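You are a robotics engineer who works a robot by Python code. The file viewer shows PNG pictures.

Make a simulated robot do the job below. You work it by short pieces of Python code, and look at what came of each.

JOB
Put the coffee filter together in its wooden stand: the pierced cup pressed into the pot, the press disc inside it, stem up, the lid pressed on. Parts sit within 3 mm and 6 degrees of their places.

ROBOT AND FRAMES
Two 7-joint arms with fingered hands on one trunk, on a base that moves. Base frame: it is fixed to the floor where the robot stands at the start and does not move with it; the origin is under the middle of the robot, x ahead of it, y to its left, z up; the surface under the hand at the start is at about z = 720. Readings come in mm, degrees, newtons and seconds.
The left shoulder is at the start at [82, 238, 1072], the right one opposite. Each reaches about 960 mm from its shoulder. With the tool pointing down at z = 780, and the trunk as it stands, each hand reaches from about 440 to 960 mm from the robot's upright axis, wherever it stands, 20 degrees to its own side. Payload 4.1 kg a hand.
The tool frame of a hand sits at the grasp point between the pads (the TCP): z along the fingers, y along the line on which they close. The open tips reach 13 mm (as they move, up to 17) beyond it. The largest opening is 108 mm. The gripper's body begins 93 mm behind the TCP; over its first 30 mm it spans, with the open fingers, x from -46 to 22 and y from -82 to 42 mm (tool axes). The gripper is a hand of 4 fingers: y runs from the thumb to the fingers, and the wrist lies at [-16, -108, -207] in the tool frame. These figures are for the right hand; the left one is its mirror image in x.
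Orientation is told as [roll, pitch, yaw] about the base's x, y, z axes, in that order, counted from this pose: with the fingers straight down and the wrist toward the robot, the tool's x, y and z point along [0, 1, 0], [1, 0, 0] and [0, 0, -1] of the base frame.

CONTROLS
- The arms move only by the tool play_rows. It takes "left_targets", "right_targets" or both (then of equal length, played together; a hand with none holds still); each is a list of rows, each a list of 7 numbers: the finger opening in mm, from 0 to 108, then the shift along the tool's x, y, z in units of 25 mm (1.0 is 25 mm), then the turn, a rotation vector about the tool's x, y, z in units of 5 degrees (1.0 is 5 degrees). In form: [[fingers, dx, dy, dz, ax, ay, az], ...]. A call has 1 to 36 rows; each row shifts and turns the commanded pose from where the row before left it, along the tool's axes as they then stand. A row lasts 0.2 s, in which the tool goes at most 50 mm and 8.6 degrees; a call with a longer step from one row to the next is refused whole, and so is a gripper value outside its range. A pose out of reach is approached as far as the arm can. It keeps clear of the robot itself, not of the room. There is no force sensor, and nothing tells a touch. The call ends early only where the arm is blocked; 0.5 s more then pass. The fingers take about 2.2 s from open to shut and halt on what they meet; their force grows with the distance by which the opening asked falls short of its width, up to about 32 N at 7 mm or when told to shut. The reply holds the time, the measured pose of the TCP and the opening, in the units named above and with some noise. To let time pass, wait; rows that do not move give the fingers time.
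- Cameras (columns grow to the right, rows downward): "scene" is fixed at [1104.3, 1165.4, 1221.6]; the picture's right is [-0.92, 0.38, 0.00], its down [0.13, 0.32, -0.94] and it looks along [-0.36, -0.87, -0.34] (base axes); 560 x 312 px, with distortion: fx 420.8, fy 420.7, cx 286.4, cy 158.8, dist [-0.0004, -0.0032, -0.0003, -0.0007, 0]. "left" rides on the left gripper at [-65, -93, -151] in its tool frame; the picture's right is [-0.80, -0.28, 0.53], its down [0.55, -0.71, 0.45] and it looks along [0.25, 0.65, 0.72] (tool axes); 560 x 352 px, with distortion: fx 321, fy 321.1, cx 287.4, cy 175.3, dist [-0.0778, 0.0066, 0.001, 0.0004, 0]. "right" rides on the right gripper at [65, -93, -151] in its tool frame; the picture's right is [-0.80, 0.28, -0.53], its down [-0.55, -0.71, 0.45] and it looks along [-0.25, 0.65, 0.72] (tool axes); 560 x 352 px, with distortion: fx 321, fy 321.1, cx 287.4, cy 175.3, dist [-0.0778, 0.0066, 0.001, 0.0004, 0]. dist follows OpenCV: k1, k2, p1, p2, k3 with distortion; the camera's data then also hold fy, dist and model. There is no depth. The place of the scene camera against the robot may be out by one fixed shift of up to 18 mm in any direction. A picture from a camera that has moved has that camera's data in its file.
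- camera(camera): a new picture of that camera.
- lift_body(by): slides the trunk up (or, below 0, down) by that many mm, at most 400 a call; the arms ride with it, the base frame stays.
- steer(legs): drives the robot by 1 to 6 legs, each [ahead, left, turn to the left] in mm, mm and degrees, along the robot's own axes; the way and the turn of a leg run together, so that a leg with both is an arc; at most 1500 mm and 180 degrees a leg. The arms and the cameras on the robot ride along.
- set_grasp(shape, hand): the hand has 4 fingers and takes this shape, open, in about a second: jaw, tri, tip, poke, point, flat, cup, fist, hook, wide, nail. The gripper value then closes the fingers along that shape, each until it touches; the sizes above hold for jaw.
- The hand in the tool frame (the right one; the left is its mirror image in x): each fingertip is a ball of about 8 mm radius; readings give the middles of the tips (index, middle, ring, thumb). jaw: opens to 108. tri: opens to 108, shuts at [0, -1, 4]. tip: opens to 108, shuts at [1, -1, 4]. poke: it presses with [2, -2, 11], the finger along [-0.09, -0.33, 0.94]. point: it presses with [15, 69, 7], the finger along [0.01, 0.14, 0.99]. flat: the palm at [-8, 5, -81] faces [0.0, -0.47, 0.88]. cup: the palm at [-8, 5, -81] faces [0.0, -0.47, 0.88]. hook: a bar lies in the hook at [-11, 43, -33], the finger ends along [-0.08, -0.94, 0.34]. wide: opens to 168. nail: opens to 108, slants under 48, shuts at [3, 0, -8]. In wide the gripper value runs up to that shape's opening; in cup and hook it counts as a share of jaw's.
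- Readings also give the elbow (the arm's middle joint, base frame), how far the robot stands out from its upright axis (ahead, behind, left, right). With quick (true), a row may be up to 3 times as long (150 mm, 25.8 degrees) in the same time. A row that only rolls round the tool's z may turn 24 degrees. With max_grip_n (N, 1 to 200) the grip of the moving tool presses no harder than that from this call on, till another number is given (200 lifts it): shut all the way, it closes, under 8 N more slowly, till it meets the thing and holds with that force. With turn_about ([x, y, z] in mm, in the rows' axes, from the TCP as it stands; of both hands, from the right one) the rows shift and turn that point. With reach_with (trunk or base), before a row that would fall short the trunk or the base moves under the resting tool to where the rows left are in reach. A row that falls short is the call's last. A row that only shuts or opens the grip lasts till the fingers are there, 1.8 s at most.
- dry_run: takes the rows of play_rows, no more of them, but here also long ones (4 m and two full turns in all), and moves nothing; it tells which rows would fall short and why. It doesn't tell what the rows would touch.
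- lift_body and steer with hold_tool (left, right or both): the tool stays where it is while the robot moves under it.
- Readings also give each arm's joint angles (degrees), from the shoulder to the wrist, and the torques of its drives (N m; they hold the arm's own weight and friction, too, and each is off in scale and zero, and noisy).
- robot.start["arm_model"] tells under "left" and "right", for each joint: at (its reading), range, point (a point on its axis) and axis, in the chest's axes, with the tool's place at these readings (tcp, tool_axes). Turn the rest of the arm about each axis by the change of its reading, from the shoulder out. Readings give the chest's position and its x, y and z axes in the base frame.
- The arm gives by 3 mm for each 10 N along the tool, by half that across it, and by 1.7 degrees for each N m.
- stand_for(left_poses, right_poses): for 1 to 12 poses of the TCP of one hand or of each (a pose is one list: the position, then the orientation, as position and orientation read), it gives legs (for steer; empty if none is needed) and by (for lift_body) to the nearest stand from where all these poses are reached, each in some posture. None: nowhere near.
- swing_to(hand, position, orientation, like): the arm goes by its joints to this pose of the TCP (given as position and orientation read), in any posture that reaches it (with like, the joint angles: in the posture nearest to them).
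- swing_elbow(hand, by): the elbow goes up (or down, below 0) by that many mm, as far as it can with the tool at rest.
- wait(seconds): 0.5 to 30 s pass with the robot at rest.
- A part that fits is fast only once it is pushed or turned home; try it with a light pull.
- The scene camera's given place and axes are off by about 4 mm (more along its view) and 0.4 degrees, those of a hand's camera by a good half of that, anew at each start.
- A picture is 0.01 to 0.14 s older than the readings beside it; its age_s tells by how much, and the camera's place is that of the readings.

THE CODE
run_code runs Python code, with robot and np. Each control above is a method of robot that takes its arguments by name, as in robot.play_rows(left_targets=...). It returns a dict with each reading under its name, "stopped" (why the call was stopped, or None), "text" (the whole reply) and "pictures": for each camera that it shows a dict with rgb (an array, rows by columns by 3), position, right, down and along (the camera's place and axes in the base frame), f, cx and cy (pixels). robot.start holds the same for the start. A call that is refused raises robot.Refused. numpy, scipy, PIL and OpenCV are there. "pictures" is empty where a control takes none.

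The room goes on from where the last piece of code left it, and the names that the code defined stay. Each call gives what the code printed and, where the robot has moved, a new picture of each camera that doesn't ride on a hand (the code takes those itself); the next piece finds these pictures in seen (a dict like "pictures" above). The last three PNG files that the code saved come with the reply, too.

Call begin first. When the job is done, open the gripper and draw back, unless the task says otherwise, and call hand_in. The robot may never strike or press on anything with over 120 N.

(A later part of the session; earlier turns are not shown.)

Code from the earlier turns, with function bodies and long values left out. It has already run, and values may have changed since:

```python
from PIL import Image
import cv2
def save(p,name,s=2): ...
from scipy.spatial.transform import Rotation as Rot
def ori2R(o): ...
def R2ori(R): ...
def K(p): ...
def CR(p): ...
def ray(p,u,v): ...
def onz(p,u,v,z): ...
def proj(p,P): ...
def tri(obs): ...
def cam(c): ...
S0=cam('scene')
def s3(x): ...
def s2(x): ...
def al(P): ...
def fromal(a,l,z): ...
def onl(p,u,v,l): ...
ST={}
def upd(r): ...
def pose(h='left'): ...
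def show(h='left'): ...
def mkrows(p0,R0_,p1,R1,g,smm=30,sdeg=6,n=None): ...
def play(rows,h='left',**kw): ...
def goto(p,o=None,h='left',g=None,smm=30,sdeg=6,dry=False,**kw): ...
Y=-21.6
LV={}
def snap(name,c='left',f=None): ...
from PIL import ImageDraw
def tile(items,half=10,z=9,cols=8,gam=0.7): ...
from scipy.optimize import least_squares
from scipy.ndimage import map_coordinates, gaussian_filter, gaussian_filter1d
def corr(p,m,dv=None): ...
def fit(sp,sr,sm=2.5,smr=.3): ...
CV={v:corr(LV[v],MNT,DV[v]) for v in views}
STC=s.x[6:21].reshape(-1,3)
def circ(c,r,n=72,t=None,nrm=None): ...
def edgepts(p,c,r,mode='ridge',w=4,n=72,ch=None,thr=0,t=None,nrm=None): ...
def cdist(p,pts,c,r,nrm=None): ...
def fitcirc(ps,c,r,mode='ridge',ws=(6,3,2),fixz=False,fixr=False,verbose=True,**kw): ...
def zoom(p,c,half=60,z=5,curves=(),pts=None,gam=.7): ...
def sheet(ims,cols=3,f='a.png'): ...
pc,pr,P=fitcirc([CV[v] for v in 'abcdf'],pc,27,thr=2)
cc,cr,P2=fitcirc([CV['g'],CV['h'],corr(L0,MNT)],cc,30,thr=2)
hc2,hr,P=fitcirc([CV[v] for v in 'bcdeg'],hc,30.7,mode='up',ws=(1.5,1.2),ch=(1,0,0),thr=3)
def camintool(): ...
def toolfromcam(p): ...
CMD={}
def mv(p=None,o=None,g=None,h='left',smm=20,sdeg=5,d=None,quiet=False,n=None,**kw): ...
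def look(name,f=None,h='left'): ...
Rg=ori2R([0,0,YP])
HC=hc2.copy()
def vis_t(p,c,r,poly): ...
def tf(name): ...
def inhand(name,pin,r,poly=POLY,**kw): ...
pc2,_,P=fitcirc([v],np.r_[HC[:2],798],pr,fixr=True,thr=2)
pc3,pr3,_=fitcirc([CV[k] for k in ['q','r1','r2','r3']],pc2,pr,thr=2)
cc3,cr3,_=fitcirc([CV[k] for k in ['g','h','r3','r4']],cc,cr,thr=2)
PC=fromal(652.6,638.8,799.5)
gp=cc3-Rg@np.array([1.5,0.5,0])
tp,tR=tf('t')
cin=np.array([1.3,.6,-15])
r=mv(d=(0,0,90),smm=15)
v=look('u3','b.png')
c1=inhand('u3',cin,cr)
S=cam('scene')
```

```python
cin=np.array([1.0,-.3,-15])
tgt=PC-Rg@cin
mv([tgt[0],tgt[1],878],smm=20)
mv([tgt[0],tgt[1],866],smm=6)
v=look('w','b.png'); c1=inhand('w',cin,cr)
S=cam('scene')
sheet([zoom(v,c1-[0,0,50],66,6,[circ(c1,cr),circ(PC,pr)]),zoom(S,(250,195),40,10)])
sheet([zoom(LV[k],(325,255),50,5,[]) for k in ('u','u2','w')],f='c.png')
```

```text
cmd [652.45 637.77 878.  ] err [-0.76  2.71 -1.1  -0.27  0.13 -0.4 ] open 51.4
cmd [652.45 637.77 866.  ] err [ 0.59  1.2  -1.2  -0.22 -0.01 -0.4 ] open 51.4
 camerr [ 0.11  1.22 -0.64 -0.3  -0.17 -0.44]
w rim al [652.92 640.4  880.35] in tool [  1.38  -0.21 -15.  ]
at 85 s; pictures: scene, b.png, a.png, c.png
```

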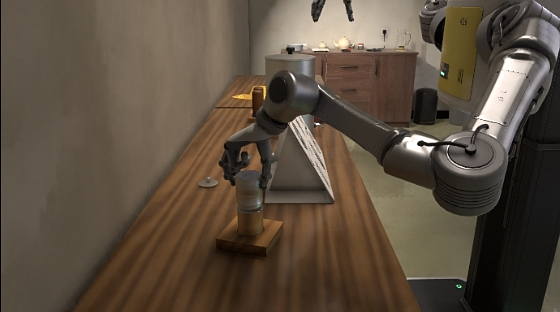

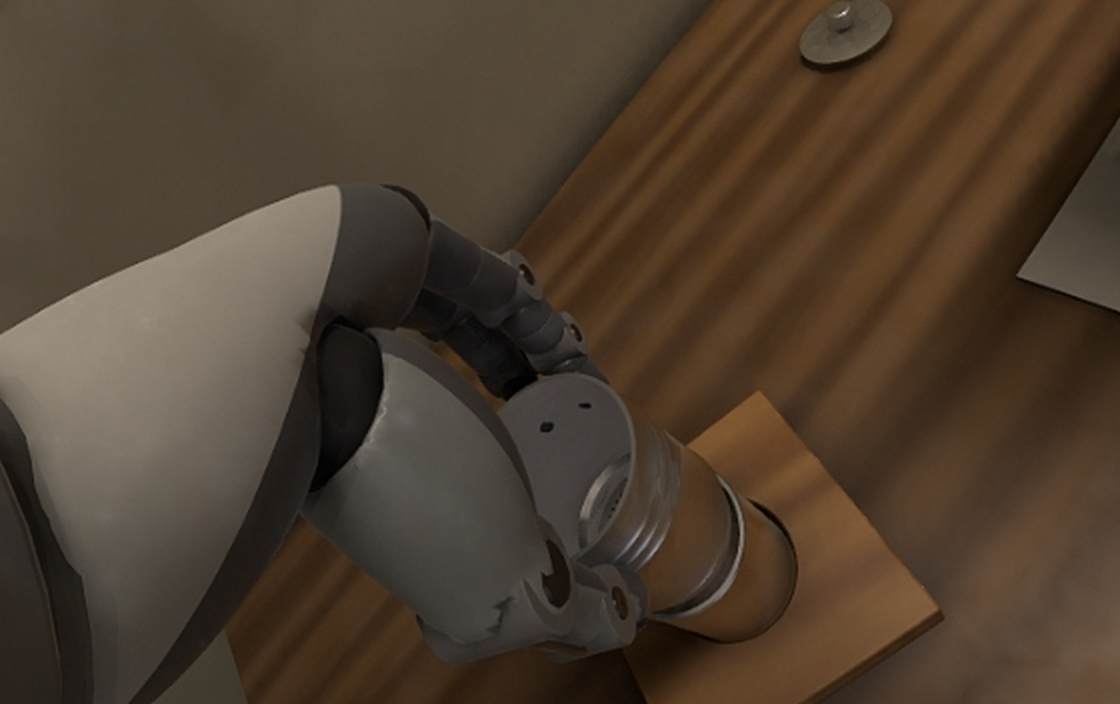

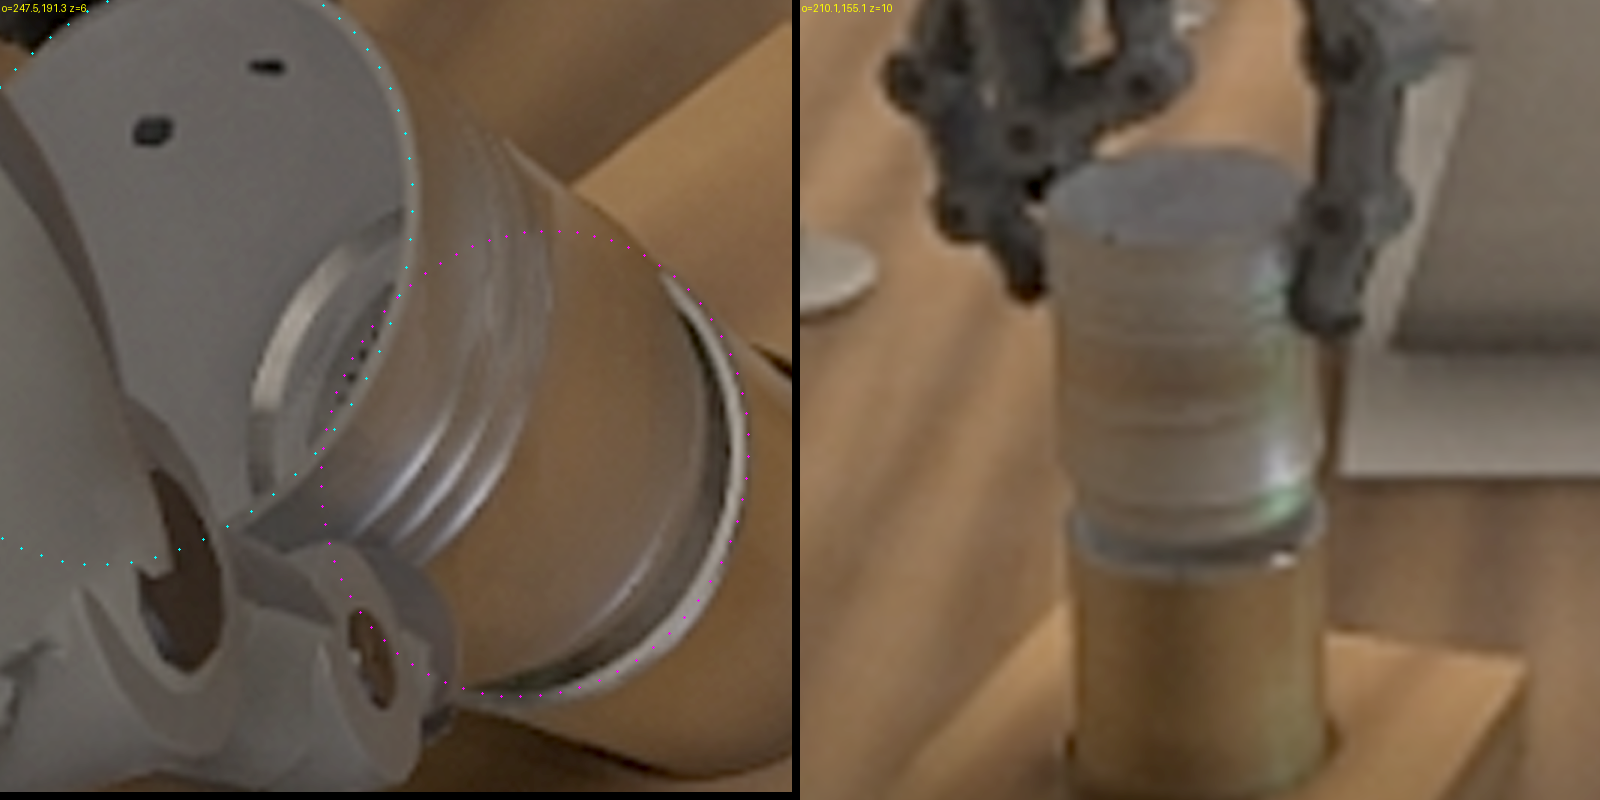

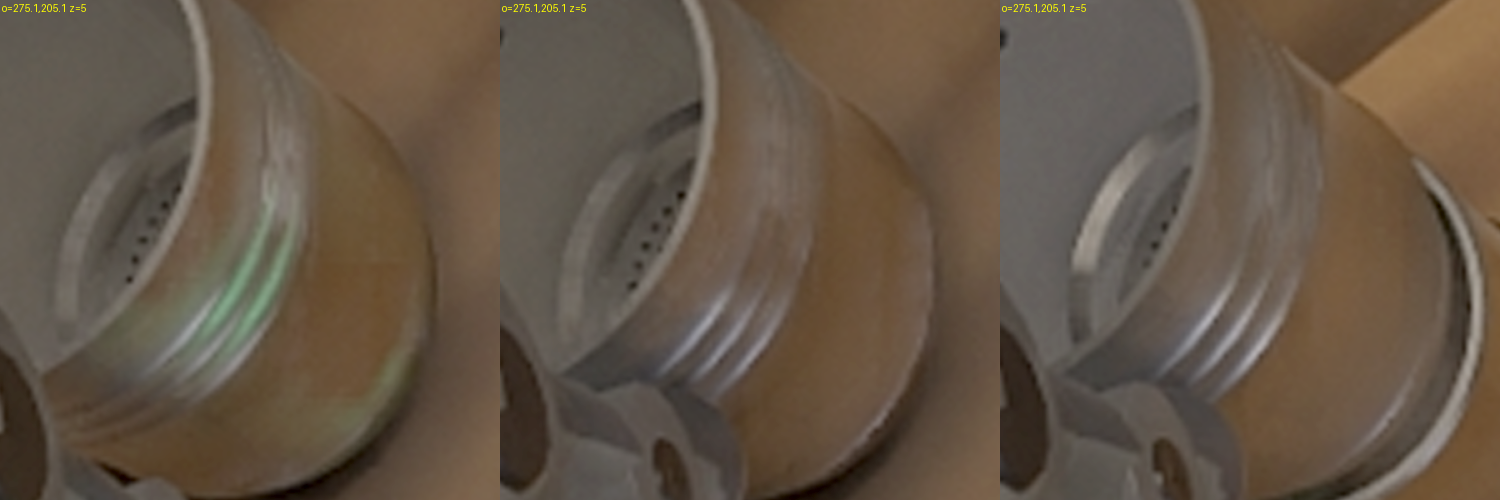

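```python
def zg(p,c,half,z,curves=(),lo=20,hi=150):
    q=dict(p); q['rgb']=np.clip((p['rgb'].astype(float)-lo)/(hi-lo)*255,0,255).astype(np.uint8); return zoom(q,c,half,z,curves,gam=.9)
ims=[]
for k,c in (('u',inhand('u',np.array([1.3,.5,-15]),cr)),('w',c1)):
    ims.append(zg(CV[k],(328,255),50,8,[circ(c,cr),circ(c-[0,0,58],27.3),circ(c-[0,0,60],29),circ(c-[0,0,71],26)],lo=20,hi=120))
sheet(ims)
c_s,_,_=fitcirc([CV['s']],cc3,cr,fixr=True,thr=2,ws=(5,3,2))
c_r,_,_=fitcirc([CV['r4']],cc3,cr,fixr=True,thr=2,ws=(5,3,2))
sheet([zg(CV[k],c-[0,0,35],66,6,[circ(c,cr),circ(c-[0,0,58],27.3),circ(c-[0,0,60],29),circ(c-[0,0,71],26)],lo=20,hi=120) for k,c in (('s',c_s),('r4',c_r))],f='b.png')
```

```text
u rim al [501.6  548.75 791.97] in tool [  1.31   0.49 -15.  ]
al [503.94 549.17 791.29] r 28.12 n [72] med 0.01
al [502.78 548.74 790.68] r 28.12 n [72] med 0.01
at 85 s; pictures: a.png, b.png
```

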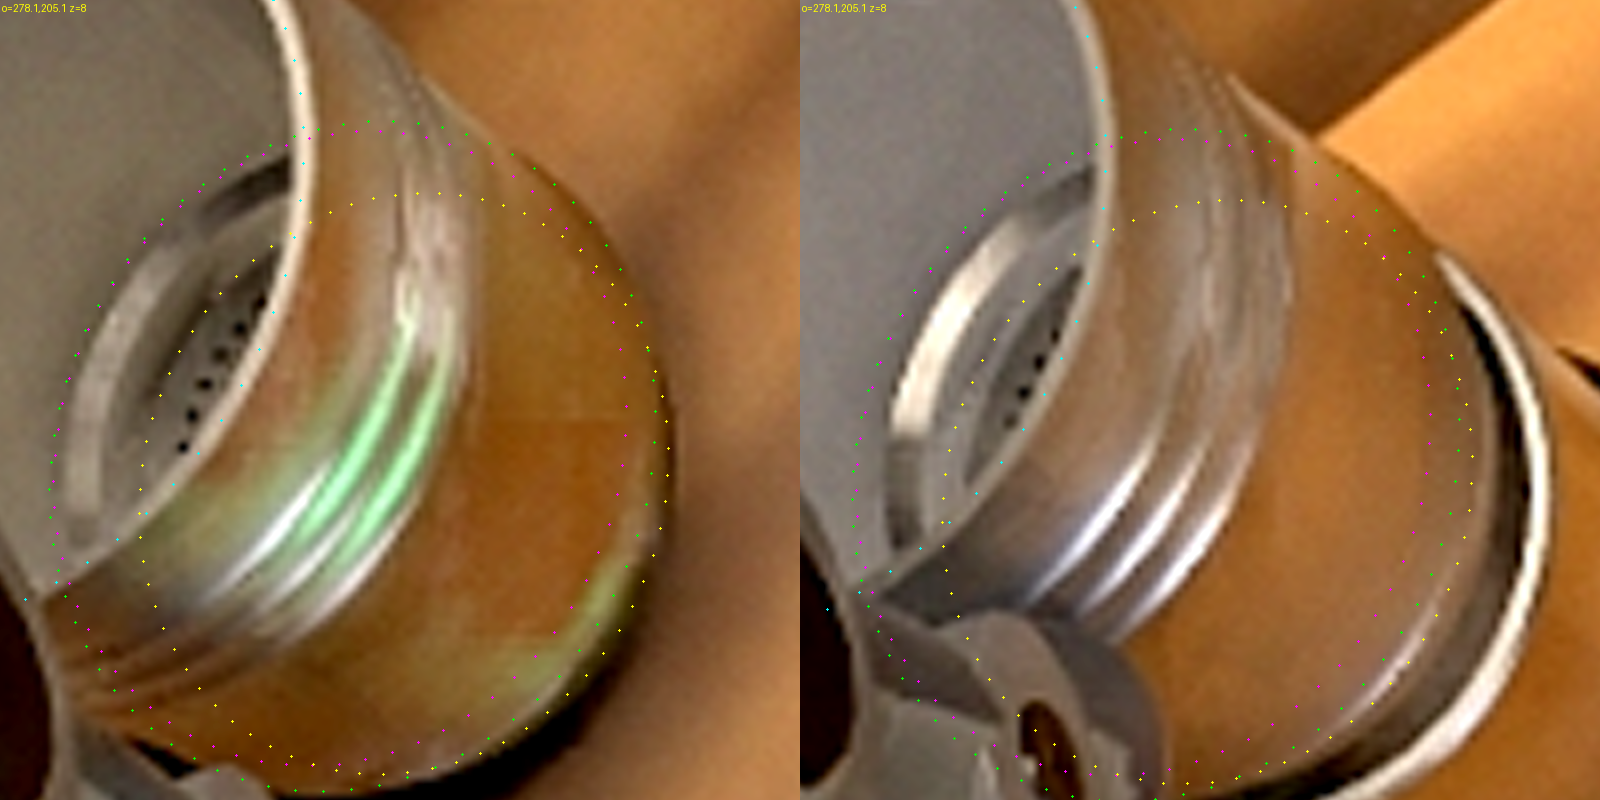

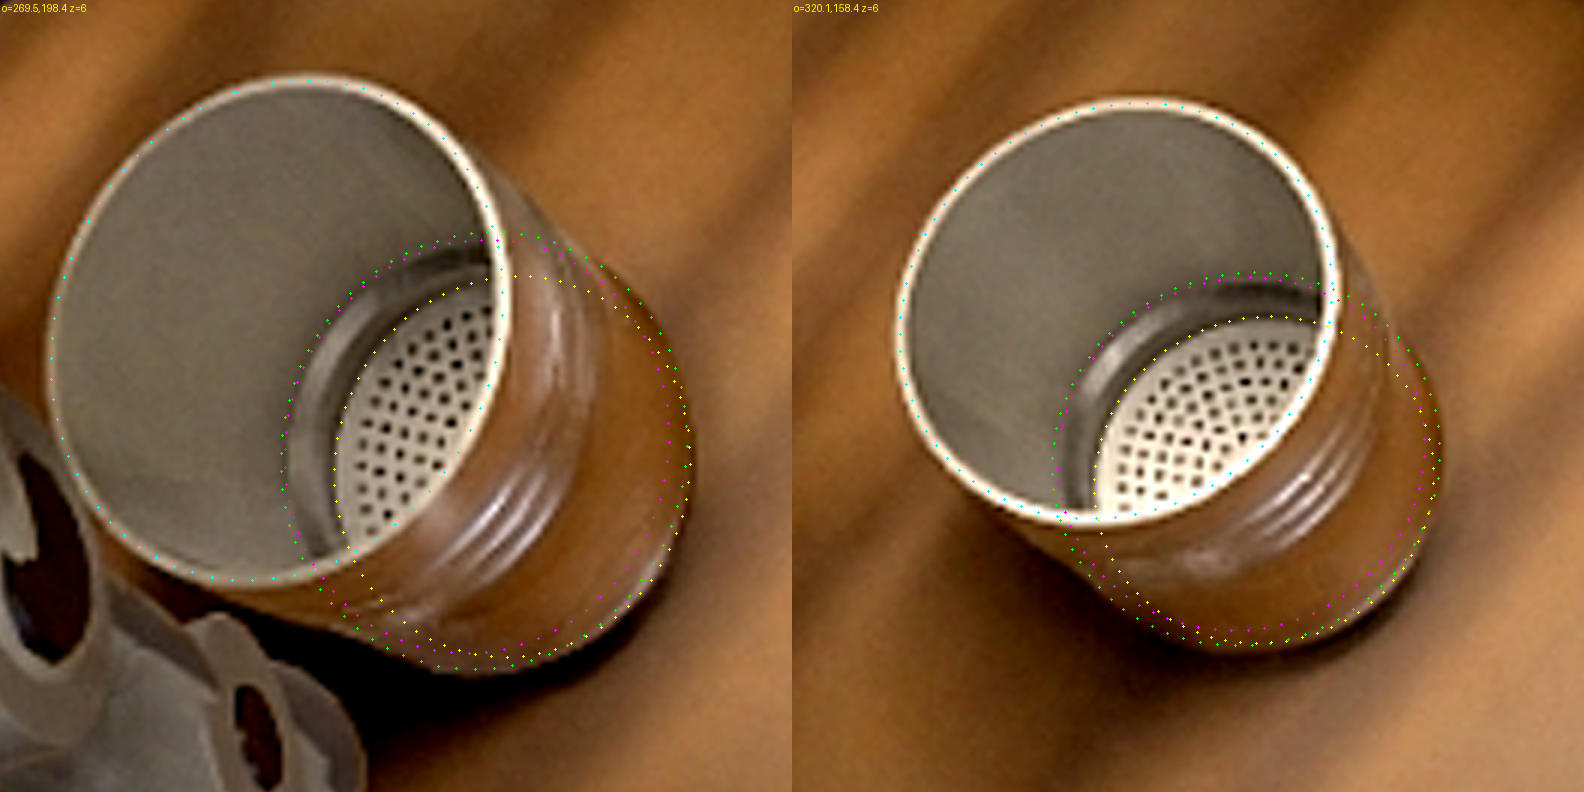

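```python
POLY3=[(356,236),(400,236),(400,330),(333,330),(333,295),(345,280)]
def cupstate(k,potz=799.5,show_=True):
    v=CV[k]; c=inhand(k,cin,cr); tp,tR=tf(k)
    b0=c+tR@np.array([-1.5,0,63])
    b,_,P=fitcirc([v],b0,29,mode='down',fixr=True,fixz=True,ws=(2.5,1.5),ch=(.5,.3,.2),t=vis_t(v,b0,29,POLY3),verbose=False)
    print('  foot al',al(b),'foot-rim',al(b-c), 'n',len(P[0]))
    return c,b,P[0]
c,b,P=cupstate('u'); c,b,P=cupstate('w')
p_,_,P2=fitcirc([CV['w']],PC,pr,fixr=True,fixz=True,ws=(3,2),thr=2,t=vis_t(CV['w'],PC,pr,POLY3))
# level: the foot has to go to tool +x
Rg2=Rg@Rot.from_euler('y',2.0,degrees=True).as_matrix(); print((Rg.T@Rg2)@[0,0,1])
foot=np.array([-1.0,-.3,56])
Fw=CMD['left'][0]+Rg@foot
mv(Fw-Rg2@foot,Rg2)
v=look('w2'); c,b,P=cupstate('w2')
p_,_,P2=fitcirc([v],PC,pr,fixr=True,fixz=True,ws=(3,2),thr=2,t=vis_t(v,PC,pr,POLY3))
S=cam('scene')
sheet([zg(v,(335,262),50,8,[circ(b,29),circ(p_,pr)]),zg(S,(250,200),28,14)])
```

```text
u rim al [501.6  548.75 791.97] in tool [  1.3    0.49 -15.  ]
  foot al [502.05 549.73 728.98] foot-rim [  0.44   0.98 -62.99] n 32
w rim al [652.92 640.4  880.35] in tool [  1.38  -0.21 -15.  ]
  foot al [651.68 638.63 817.36] foot-rim [ -1.24  -1.77 -62.99] n 31
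al [653.41 639.95 799.5 ] r 28.48 n [44] med 0.1
[ 0.03 -0.    1.  ]
cmd [651.62 636.   866.  ] err [ 0.59  1.25 -1.7  -0.53 -0.19 -0.3 ] open 51.4
 camerr [ 0.53  1.66 -0.93 -0.5  -0.15 -0.34]
w2 rim al [651.87 638.63 880.09] in tool [  1.18  -0.58 -15.  ]
  foot al [651.45 638.41 817.08] foot-rim [ -0.42  -0.21 -63.02] n 29
al [653.97 640.21 799.5 ] r 28.48 n [44] med 0.08
at 86 s; pictures: scene, a.png
```

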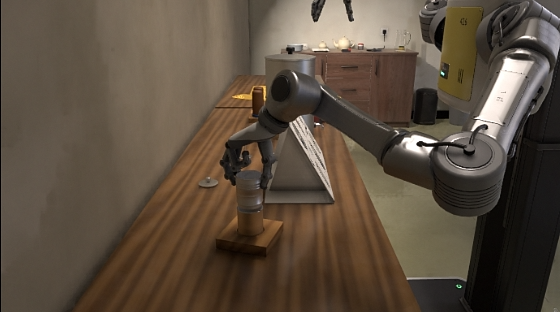

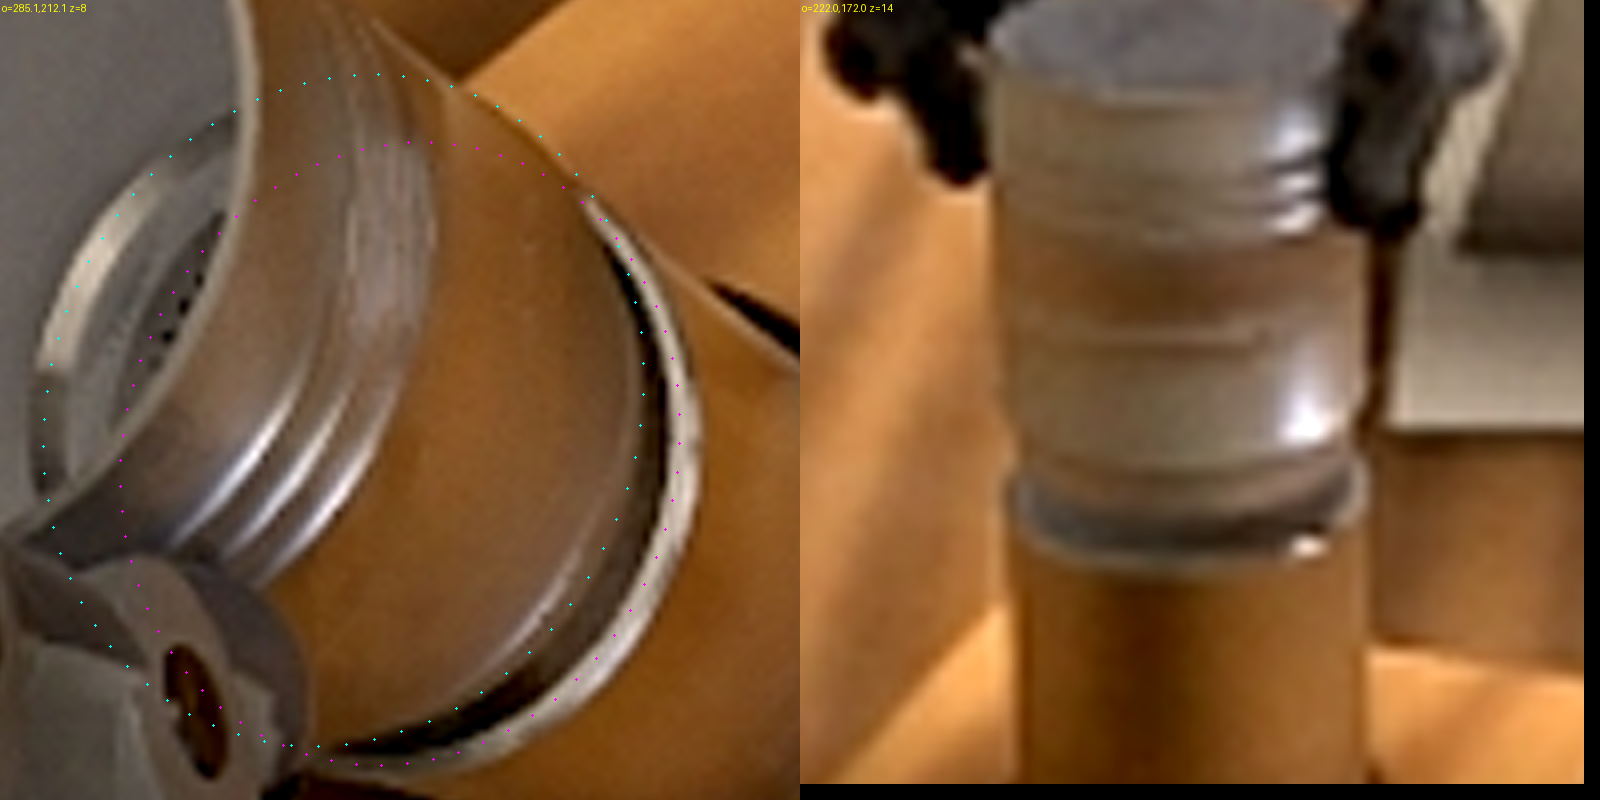

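```python
mv(d=(1.5,2.0,-6),smm=3)
v=look('w3'); c,b,P=cupstate('w3')
p_,_,P2=fitcirc([v],PC,pr,fixr=True,fixz=True,ws=(3,2),thr=2,t=vis_t(v,PC,pr,POLY3))
def avgcam(c='scene',n=4):
    ps=[cam(c) for i in range(n)]; q=dict(ps[-1]); q['rgb']=np.mean([p['rgb'] for p in ps],0).astype(np.uint8); return q
S=avgcam()
sheet([zg(v,(335,262),50,8,[circ(b,29),circ(p_,pr)]),zg(S,(250,200),28,14)])
```

```text
cmd [653.12 638.   860.  ] err [ 1.36  1.12 -0.5  -0.04 -0.09 -0.6 ] open 51.4
 camerr [ 1.89 -0.   -0.69 -0.17 -0.31 -0.35]
w3 rim al [654.42 638.71 874.33] in tool [  0.91  -0.76 -15.01]
  foot al [655.56 639.91 811.32] foot-rim [  1.14   1.2  -63.01] n 36
al [654.67 638.67 799.5 ] r 28.48 n [45] med 0.05
at 88 s; pictures: scene, a.png
```

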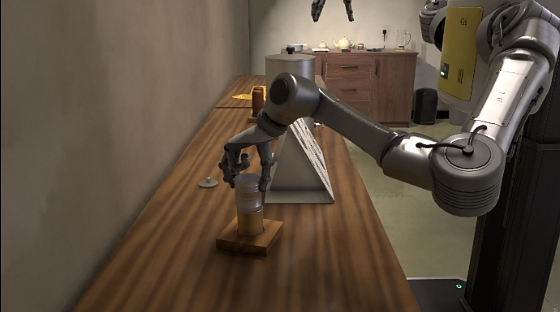

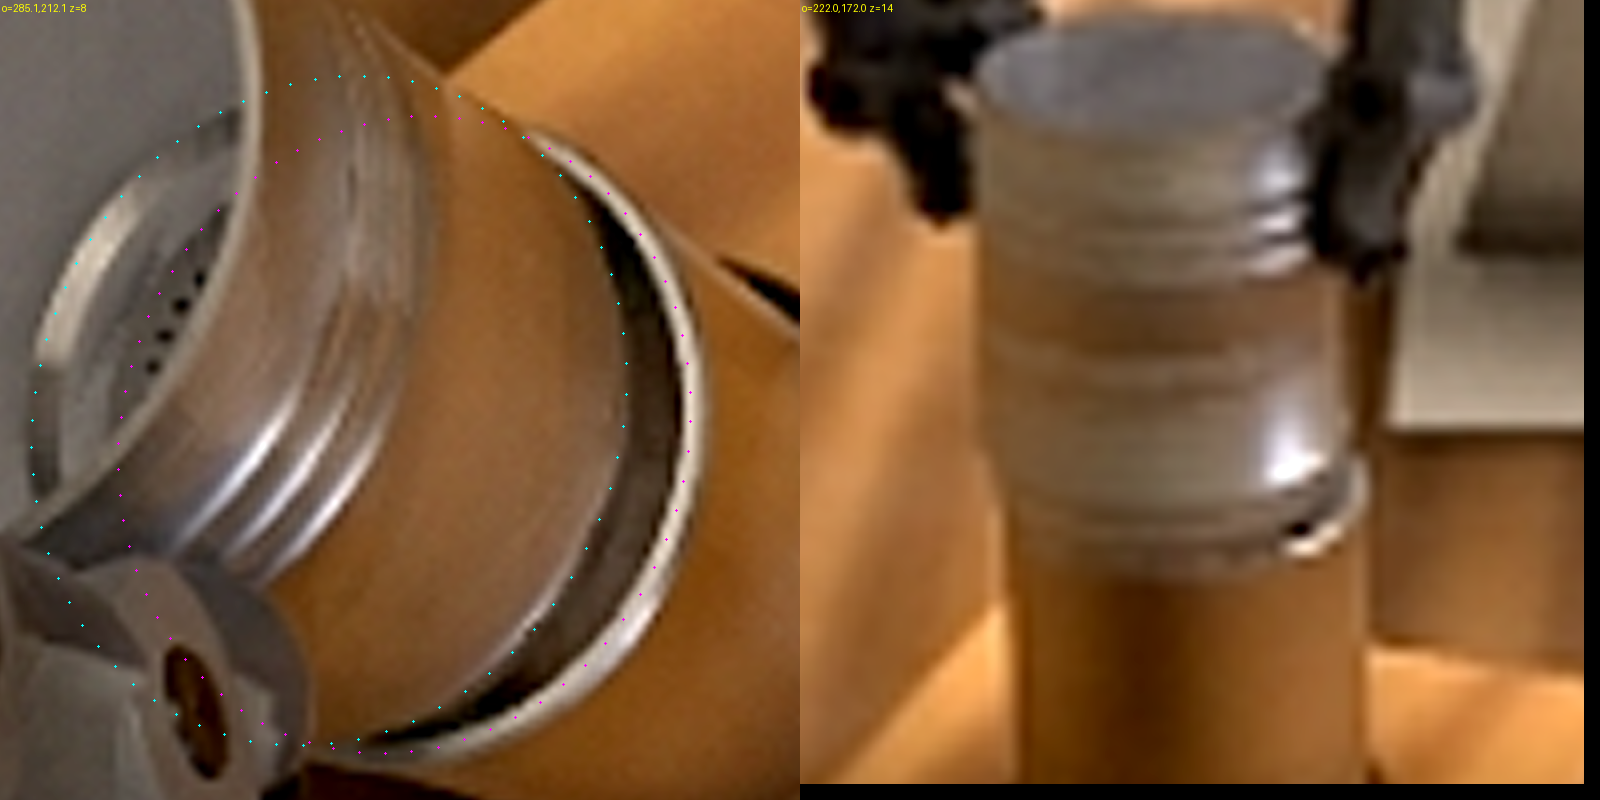

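```python
# calibrate scene camera shift with the stand corners
SC={'FL':(537,946),'FR':(703,758),'NR':(1068,812),'NL':(925,1020)}
su=np.array([[150+(u+.5)/8-.5,120+(v+.5)/8-.5] for u,v in SC.values()])
def fs(x):
    q=dict(S0); q['position']=S0['position']+x; 
    return np.r_[(proj(q,STC[:4])-su).ravel(),(proj(q,STC[4])[0]-[150+915.5/8-.5,120+663.5/8-.5]),x/30]
so=least_squares(fs,np.zeros(3)); print(so.x,so.fun); SSH=so.x
def sc(n=4):
    q=avgcam('scene',n); q['position']=q['position']+SSH; return q
def rect(S,c,z0,z1,hw=45,res=.1):
    d=c-S['position']; d[2]=0; d/=np.linalg.norm(d); e=np.array([d[1],-d[0],0])
    xs=np.arange(-hw,hw,res); zs=np.arange(z1,z0,-res)
    G=np.r_[c[:2],0]+xs[None,:,None]*e+zs[:,None,None]*np.array([0,0,1.])
    cpts=(G.reshape(-1,3)-S['position'])@CR(S); x=cpts[:,:2]/cpts[:,2:]; k=S['dist']; r2=(x**2).sum(1,keepdims=True)
    xd=x*(1+k[0]*r2+k[1]*r2**2)+np.c_[2*k[2]*x[:,0]*x[:,1]+k[3]*(r2[:,0]+2*x[:,0]**2),k[2]*(r2[:,0]+2*x[:,1]**2)+2*k[3]*x[:,0]*x[:,1]]
    U=(xd*[S['f'],S['fy']]+[S['cx'],S['cy']]).reshape(len(zs),len(xs),2).astype(np.float32)
    return cv2.remap(S['rgb'].astype(np.float32),U[...,0],U[...,1],cv2.INTER_CUBIC),xs,zs,e
def rectim(S,c,z0,z1,hw=45,res=.15,marks=(-29,0,29),zm=(),lo=20,hi=170):
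    im,xs,zs,e=rect(S,c,z0,z1,hw,res); im=Image.fromarray(np.clip((im-lo)/(hi-lo)*255,0,255).astype(np.uint8)); d=ImageDraw.Draw(im)
    for z in np.arange(np.ceil(z0/5)*5,z1,5):
        for m in marks: x=(m+hw)/res;y=(z1-z)/res; d.ellipse([x-1,y-1,x+1,y+1],fill=(0,255,255))
        if z%10==0: d.text((0,y-5),'%d'%z,fill=(255,255,0))
    return im
def edges(S,c,za,zb,r=29):
    im,xs,zs,e=rect(S,c,za,zb); g=np.linalg.norm(gaussian_filter1d(im.mean(0),5,axis=0,order=1),axis=1)
    out=[]
    for s_ in(-1,1):
        m=np.abs(xs-s_*r)<5; out.append(xs[m][g[m].argmax()])
    return np.array([out[0],out[1],np.mean(out),out[1]-out[0]])
S=sc()
print(al(rect(S,PC,800,801)[3]))
for za,zb in((760,775),(775,795),(815,825),(825,835),(835,845)): print(za,zb,edges(S,PC,za,zb))
rectim(S,PC,730,890).save('a.png')
```

```text
[-11.39  18.81  13.27] [-0.66  0.16  0.11 -0.02 -0.2   0.23  0.6  -0.36  0.21 -0.   -0.38  0.63
  0.44]
[-1.   -0.08  0.  ]
760 775 [-29.2  29.2   0.   58.4]
775 795 [-29.5   29.6    0.05  59.1 ]
815 825 [-32.6   33.9    0.65  66.5 ]
825 835 [-32.6   26.5   -3.05  59.1 ]
835 845 [-32.1  27.7  -2.2  59.8]
at 88 s; pictures: a.png
```

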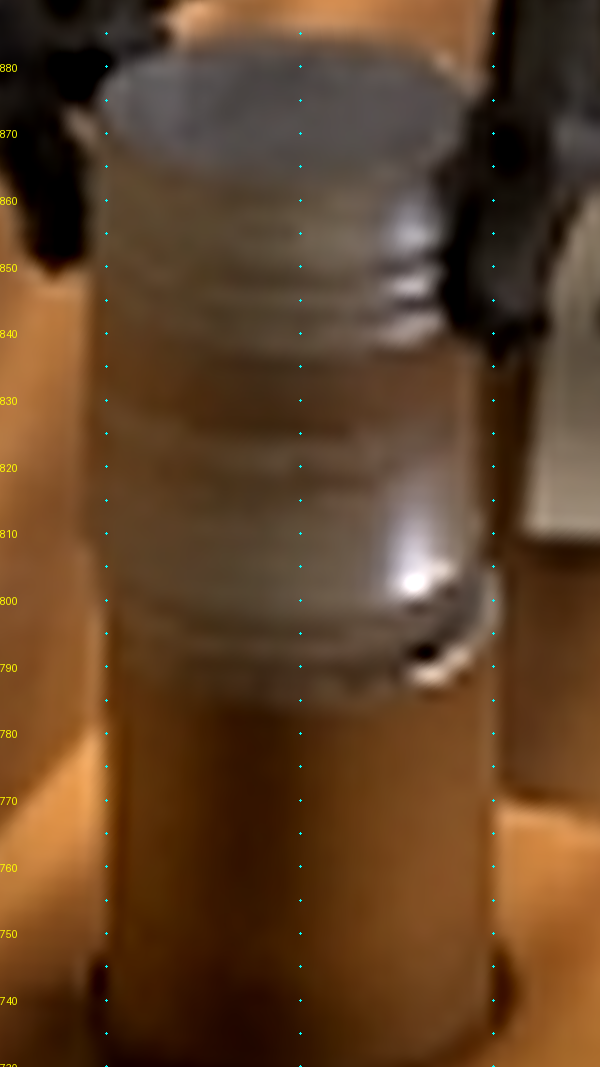

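```python
def check(k):
    v=look(k); c,b,P=cupstate(k)
    p_,_,P2=fitcirc([v],PC,pr,fixr=True,fixz=True,ws=(3,2),thr=2,t=vis_t(v,PC,pr,POLY3),verbose=False)
    dd=al(b-p_); print('  foot-pot',dd,'tang',-.18*dd[0]+.98*dd[1])
    S=sc()
    for za,zb in((775,795),(812,825),(825,835),(835,845)): print('  ',za,zb,edges(S,PC,za,zb))
    sheet([zg(v,(335,262),50,8,[circ(b,29),circ(p_,pr)]),rectim(S,PC,730,890,res=.2)])
    print(ST['left_fingertips'],ST['left_joint torques'])
mv(d=(-2.8,-.6,0)); check('w4')
```

```text
cmd [650.32 637.4  860.  ] err [ 0.91  0.43 -0.3  -0.04 -0.09 -0.6 ] open 51.5
 camerr [ 0.56  1.74  0.07  0.01 -0.15 -0.39]
w4 rim al [650.35 639.91 875.1 ] in tool [  1.02  -0.78 -15.  ]
  foot al [651.27 640.96 812.08] foot-rim [  0.92   1.06 -63.01] n 30
  foot-pot [-1.26  0.09 12.58] tang 0.3119363956363393
   775 795 [-29.4  29.6   0.1  59. ]
   812 825 [-28.8  30.    0.6  58.8]
   825 835 [-29.6  30.4   0.4  60. ]
   835 845 [-29.8  24.   -2.9  53.8]
[[-10.2, 31.7, 4.2], [9.2, 33.5, 3.5], [26.8, -4.8, -70.8], [3.2, -34.8, 2.7]] [21.1, 10.8, 8.03, 6.58, -1.62, 0.64, 0.07]
at 89 s; pictures: scene, a.png
```

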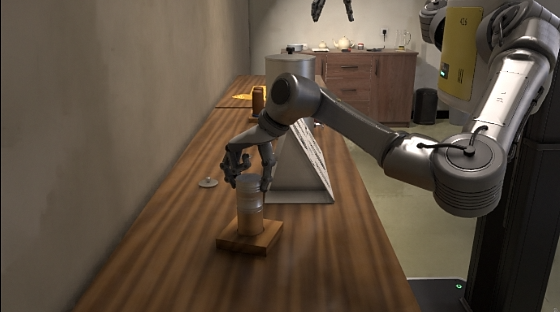

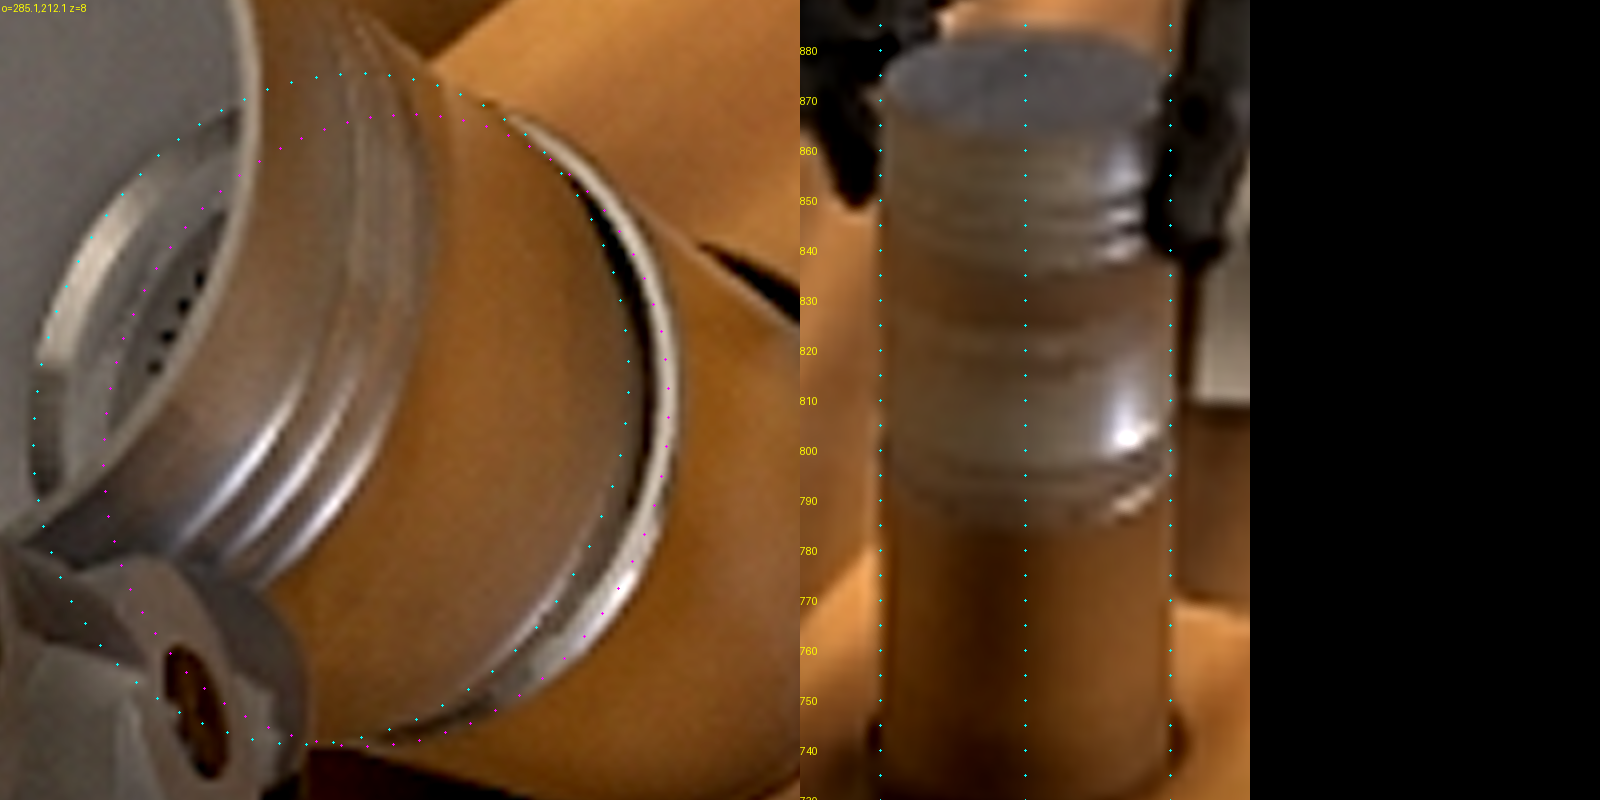

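```python
mv(d=(0.2,0,-8),smm=1.5); check('w5')
```

```text
cmd [650.52 637.4  852.  ] err [ 0.73  0.65 -0.9   0.   -0.   -0.6 ] open 51.6
 camerr [ 2.09  1.26 -1.22 -0.06 -0.27 -0.39]
w5 rim al [652.46 639.76 865.81] in tool [  1.47  -0.54 -14.98]
  foot al [651.48 639.76 802.8 ] foot-rim [ -0.98  -0.   -63.01] n 31
  foot-pot [-1.46 -0.32  3.3 ] tang -0.05023886773747771
   775 795 [-28.5  29.7   0.6  58.2]
   812 825 [-28.6   30.1    0.75  58.7 ]
   825 835 [-28.9   24.4   -2.25  53.3 ]
   835 845 [-34.  24.  -5.  58.]
[[-10.2, 31.7, 4.2], [9.2, 33.5, 3.5], [26.8, -4.8, -70.8], [3.2, -34.8, 2.7]] [20.47, 12.2, 8.26, 6.45, -1.64, 0.53, 0.0]
at 91 s; pictures: scene, a.png
```

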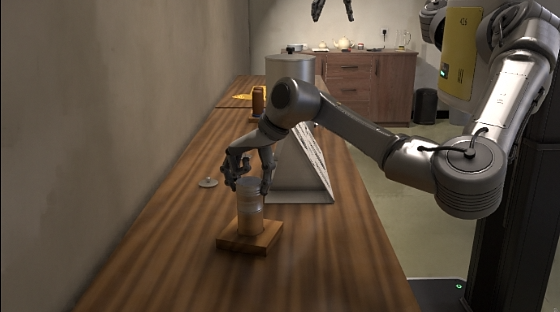

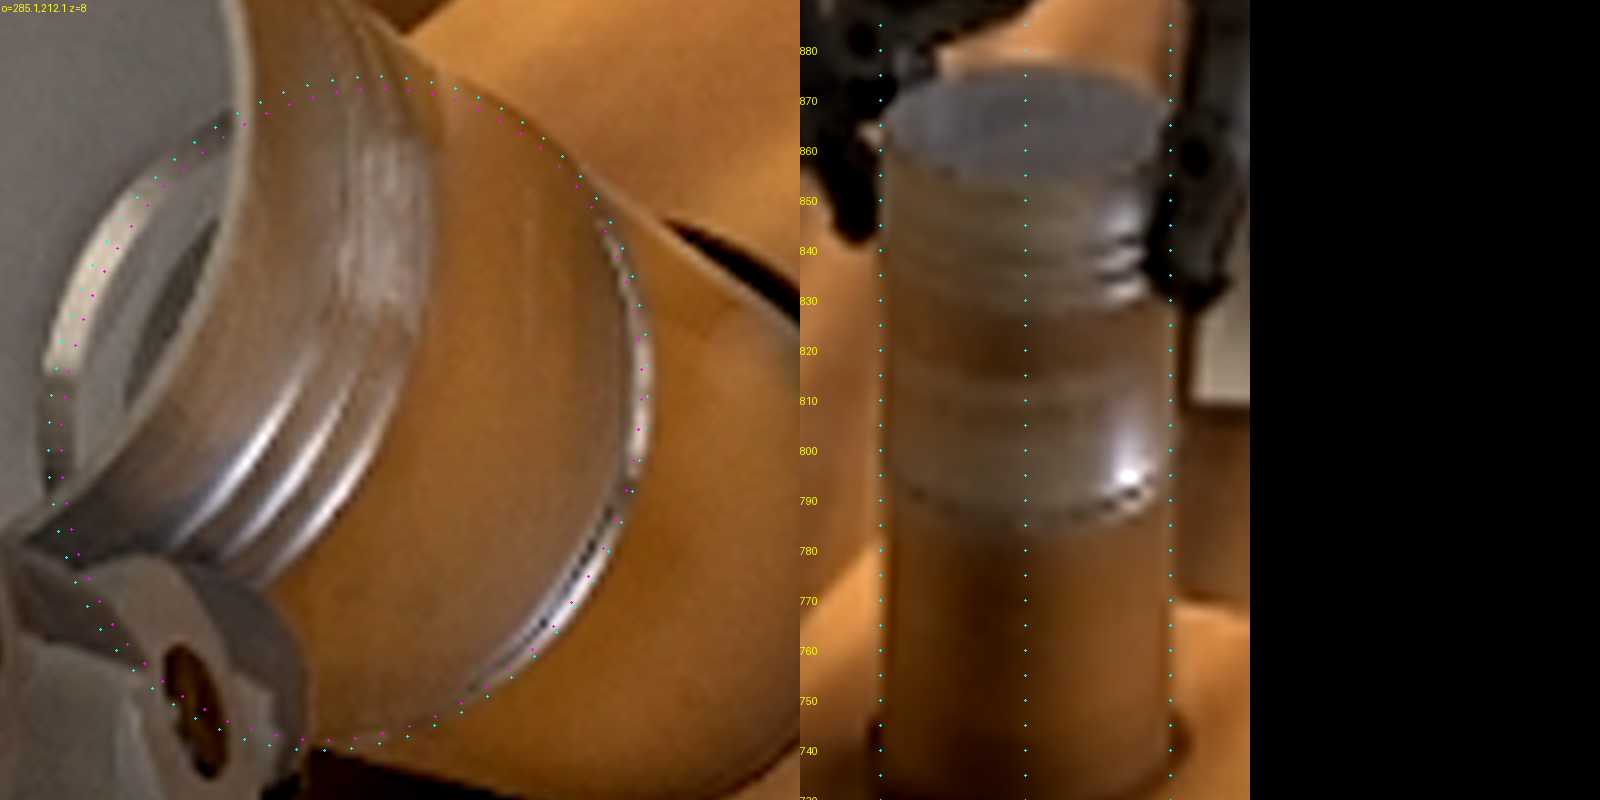

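```python
AM=robot.start['arm_model']
def jac(h='left'):
    m=AM[h]; q=np.array(ST[h+'_joint angles'])-m['at']; R=np.eye(3); t=np.zeros(3); ax=[];pt=[]
    for i in range(7):
        a=np.array(m['axis'][i]); p=np.array(m['point'][i]); ax.append(R@a); pt.append(R@p+t)
        Ri=Rot.from_rotvec(a*np.radians(q[i])).as_matrix(); t=t+R@(p-Ri@p); R=R@Ri
    tcp=R@np.array(m['tcp'])+t; Cx=np.array(ST['chest axes']).T
    J=np.array([Cx@np.cross(a,tcp-p) for a,p in zip(ax,pt)])/1000
    return J,[Cx@p+ST['chest position'] for p in pt],Cx@tcp+ST['chest position']
print(jac()[2],ST['left_position'],jac()[0][:,2])
def fz(t0):
    J=jac()[0][:,2]; w=1/np.array([1,1,.6,.6,.15,.15,.1])**2; d=np.array(ST['left_joint torques'])-t0
    return -(J*w)@d/((J*w)@J)
T0=np.array([20.3,11.5,8.0,6.5,-1.62,0.55,0.0])
mv(g=0,max_grip_n=28,n=2)
for i in range(5):
    mv(d=(0,0,-2),smm=1); upd(robot.wait(seconds=.5)); f_=fz(T0); print('  z',ST['left_position'][2],'F',round(f_,1),ST['left_joint torques'],ST['left_fingertips'])
    if f_>22: break
check('w6')
```

```text
[838.45 356.23 854.37] [840.5, 353.6, 851.1] [ 0.55  0.09  0.41  0.22 -0.1   0.1   0.01]
cmd [650.52 637.4  852.  ] err [ 0.75  0.88 -0.9  -0.04 -0.09 -0.6 ] open 45.7
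cmd [650.52 637.4  850.  ] err [ 1.29  1.95 -0.7  -0.04 -0.09 -0.6 ] open 45.6
  z 849.3 F 1.6 [19.62, 11.91, 7.58, 5.89, -1.5, 0.3, -0.02] [[-10.2, 31.7, 4.2], [9.2, 33.5, 3.5], [26.8, -4.8, -70.8], [3.0, -33.5, 3.5]]
cmd [650.52 637.4  848.  ] err [ 1.4   1.67  1.1  -0.09 -0.18 -0.6 ] open 45.7
  z 849.2 F 4.4 [17.9, 11.71, 6.73, 4.93, -1.21, 0.02, -0.12] [[-10.2, 31.7, 4.2], [9.2, 33.5, 3.5], [26.8, -4.8, -70.8], [3.0, -33.5, 3.5]]
cmd [650.52 637.4  846.  ] err [ 0.95  0.09  3.6  -0.09 -0.18 -0.6 ] open 45.7
  z 849.6 F 7.4 [15.35, 10.41, 5.47, 3.87, -0.86, -0.04, -0.07] [[-10.2, 31.7, 4.2], [9.2, 33.5, 3.5], [26.8, -4.8, -70.8], [3.3, -34.3, 3.2]]
cmd [650.52 637.4  844.  ] err [ 0.95  0.09  5.3  -0.04 -0.31 -0.4 ] open 45.8
  z 849.3 F 10.9 [13.76, 10.2, 4.06, 2.95, -0.29, -0.2, -0.1] [[-10.2, 31.7, 4.2], [8.8, 34.3, 3.4], [26.8, -4.8, -70.8], [3.3, -34.3, 3.2]]
cmd [650.52 637.4  842.  ] err [ 0.76  0.02  5.6   0.01 -0.45 -0.3 ] open 45.5
  z 847.6 F 15.1 [11.62, 10.12, 2.43, 1.91, 0.27, -0.53, -0.15] [[-10.2, 31.7, 4.2], [8.8, 34.3, 3.4], [26.8, -4.8, -70.8], [3.2, -35.3, 2.6]]
 camerr [ 1.81  0.72  6.15 -0.05 -0.65 -0.32]
w6 rim al [652.77 639.28 863.18] in tool [  1.81   0.06 -14.96]
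  foot al [652.42 640.18 800.17] foot-rim [ -0.34   0.91 -63.01] n 25
  foot-pot [-0.41  1.2   0.67] tang 1.245033090281639
   775 795 [-29.1   29.6    0.25  58.7 ]
   812 825 [-28.6   33.9    2.65  62.5 ]
   825 835 [-29.   24.   -2.5  53. ]
   835 845 [-29.8  24.   -2.9  53.8]
[[-10.2, 31.7, 4.2], [8.8, 34.3, 3.4], [26.8, -4.8, -70.8], [3.2, -35.3, 2.6]] [11.2, 9.73, 2.41, 1.91, 0.12, -0.51, -0.15]
at 100 s; pictures: scene, a.png
```

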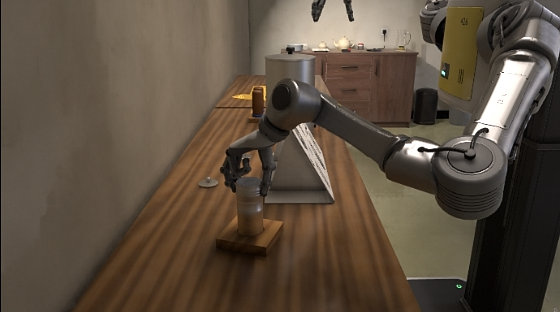

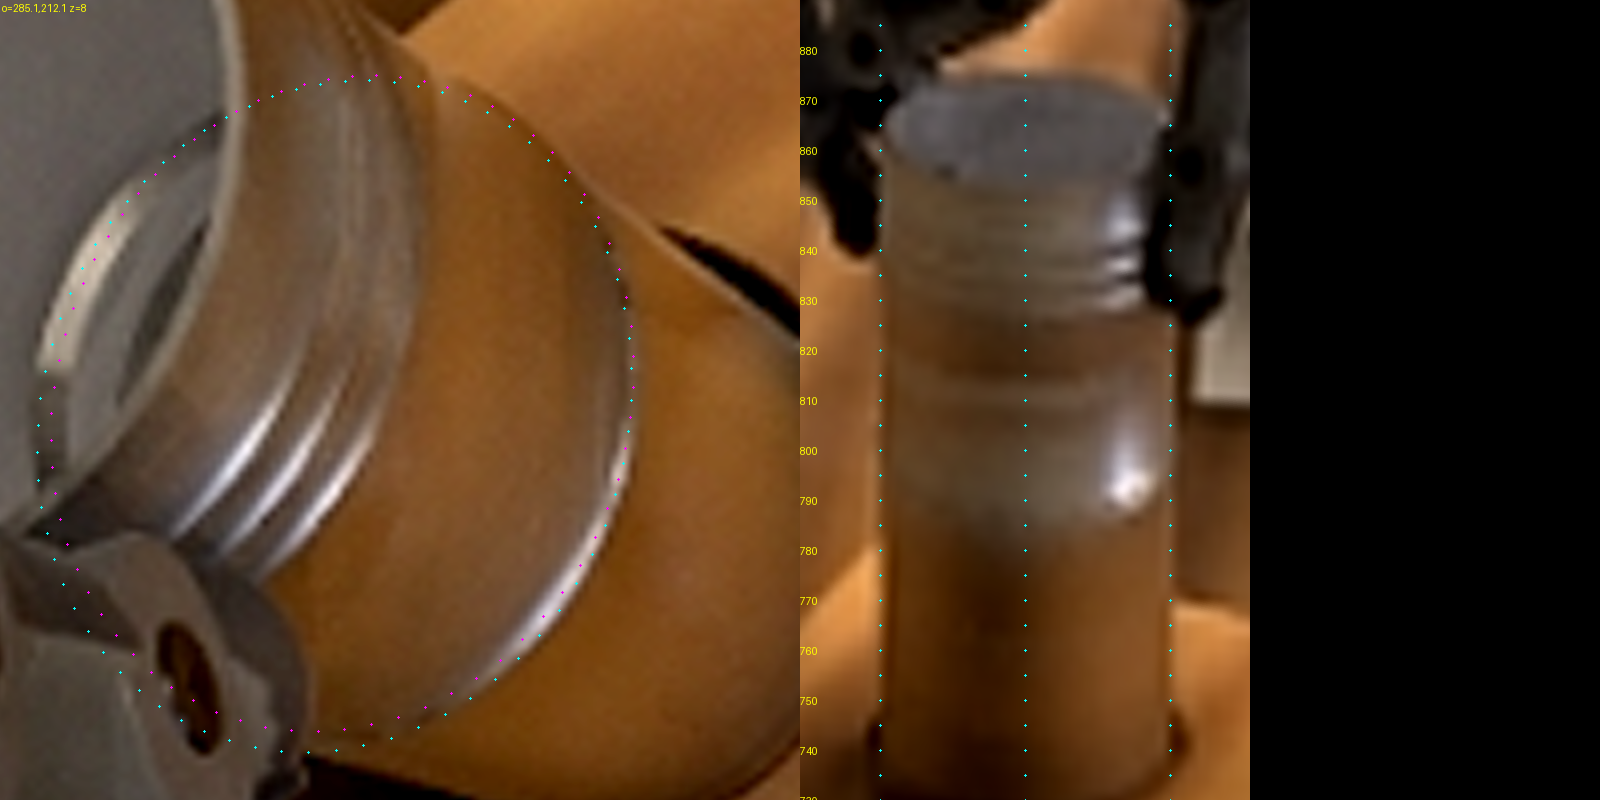

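```python
for i in range(3):
    mv(d=(0,0,-2),smm=1); upd(robot.wait(seconds=.5)); f_=fz(T0); print('  z',ST['left_position'][2],'F',round(f_,1),ST['left_joint torques'],ST['left_fingertips'])
    if f_>25: break
check('w7')
```

```text
cmd [650.52 637.4  840.  ] err [ 0.93 -0.13  7.3   0.01 -0.45 -0.4 ] open 45.8
  z 847.2 F 15.9 [10.13, 9.44, 2.35, 2.05, 0.3, -0.65, -0.11] [[-10.4, 30.9, 3.3], [8.8, 33.4, 3.5], [26.8, -4.8, -70.8], [3.2, -35.3, 2.6]]
cmd [650.52 637.4  838.  ] err [ 2.58  0.31  8.9  -0.07 -0.63 -0.4 ] open 46.6
  z 846.9 F 18.4 [8.97, 8.79, 0.94, 0.81, 0.54, -0.76, -0.09] [[-10.4, 30.9, 3.3], [8.8, 33.4, 3.5], [26.8, -4.8, -70.8], [3.2, -35.3, 2.6]]
cmd [650.52 637.4  836.  ] err [ 3.07  0.18 11.   -0.07 -0.85 -0.5 ] open 46.6
  z 846.9 F 20.6 [7.07, 9.27, 1.04, -0.22, 0.75, -1.09, -0.13] [[-10.4, 30.9, 3.3], [8.8, 33.4, 3.5], [26.8, -4.8, -70.8], [3.2, -35.3, 2.6]]
 camerr [ 1.87  0.26 10.04 -0.17 -0.91 -0.43]
w7 rim al [653.9  638.77 861.06] in tool [  2.25   1.12 -14.93]
  foot al [655.9  638.49 798.06] foot-rim [  2.    -0.28 -63.  ] n 24
  foot-pot [ 3.95 -0.32 -1.44] tang -1.0253269509357252
   775 795 [-29.5   29.6    0.05  59.1 ]
   812 825 [-29.7  33.9   2.1  63.6]
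   825 835 [-30.2  24.   -3.1  54.2]
   835 845 [-31.   24.   -3.5  55. ]
[[-10.4, 30.9, 3.3], [8.8, 33.4, 3.5], [26.8, -4.8, -70.8], [3.2, -35.3, 2.6]] [7.21, 9.88, 0.71, -0.49, 0.65, -1.14, -0.14]
at 105 s; pictures: scene, a.png
```

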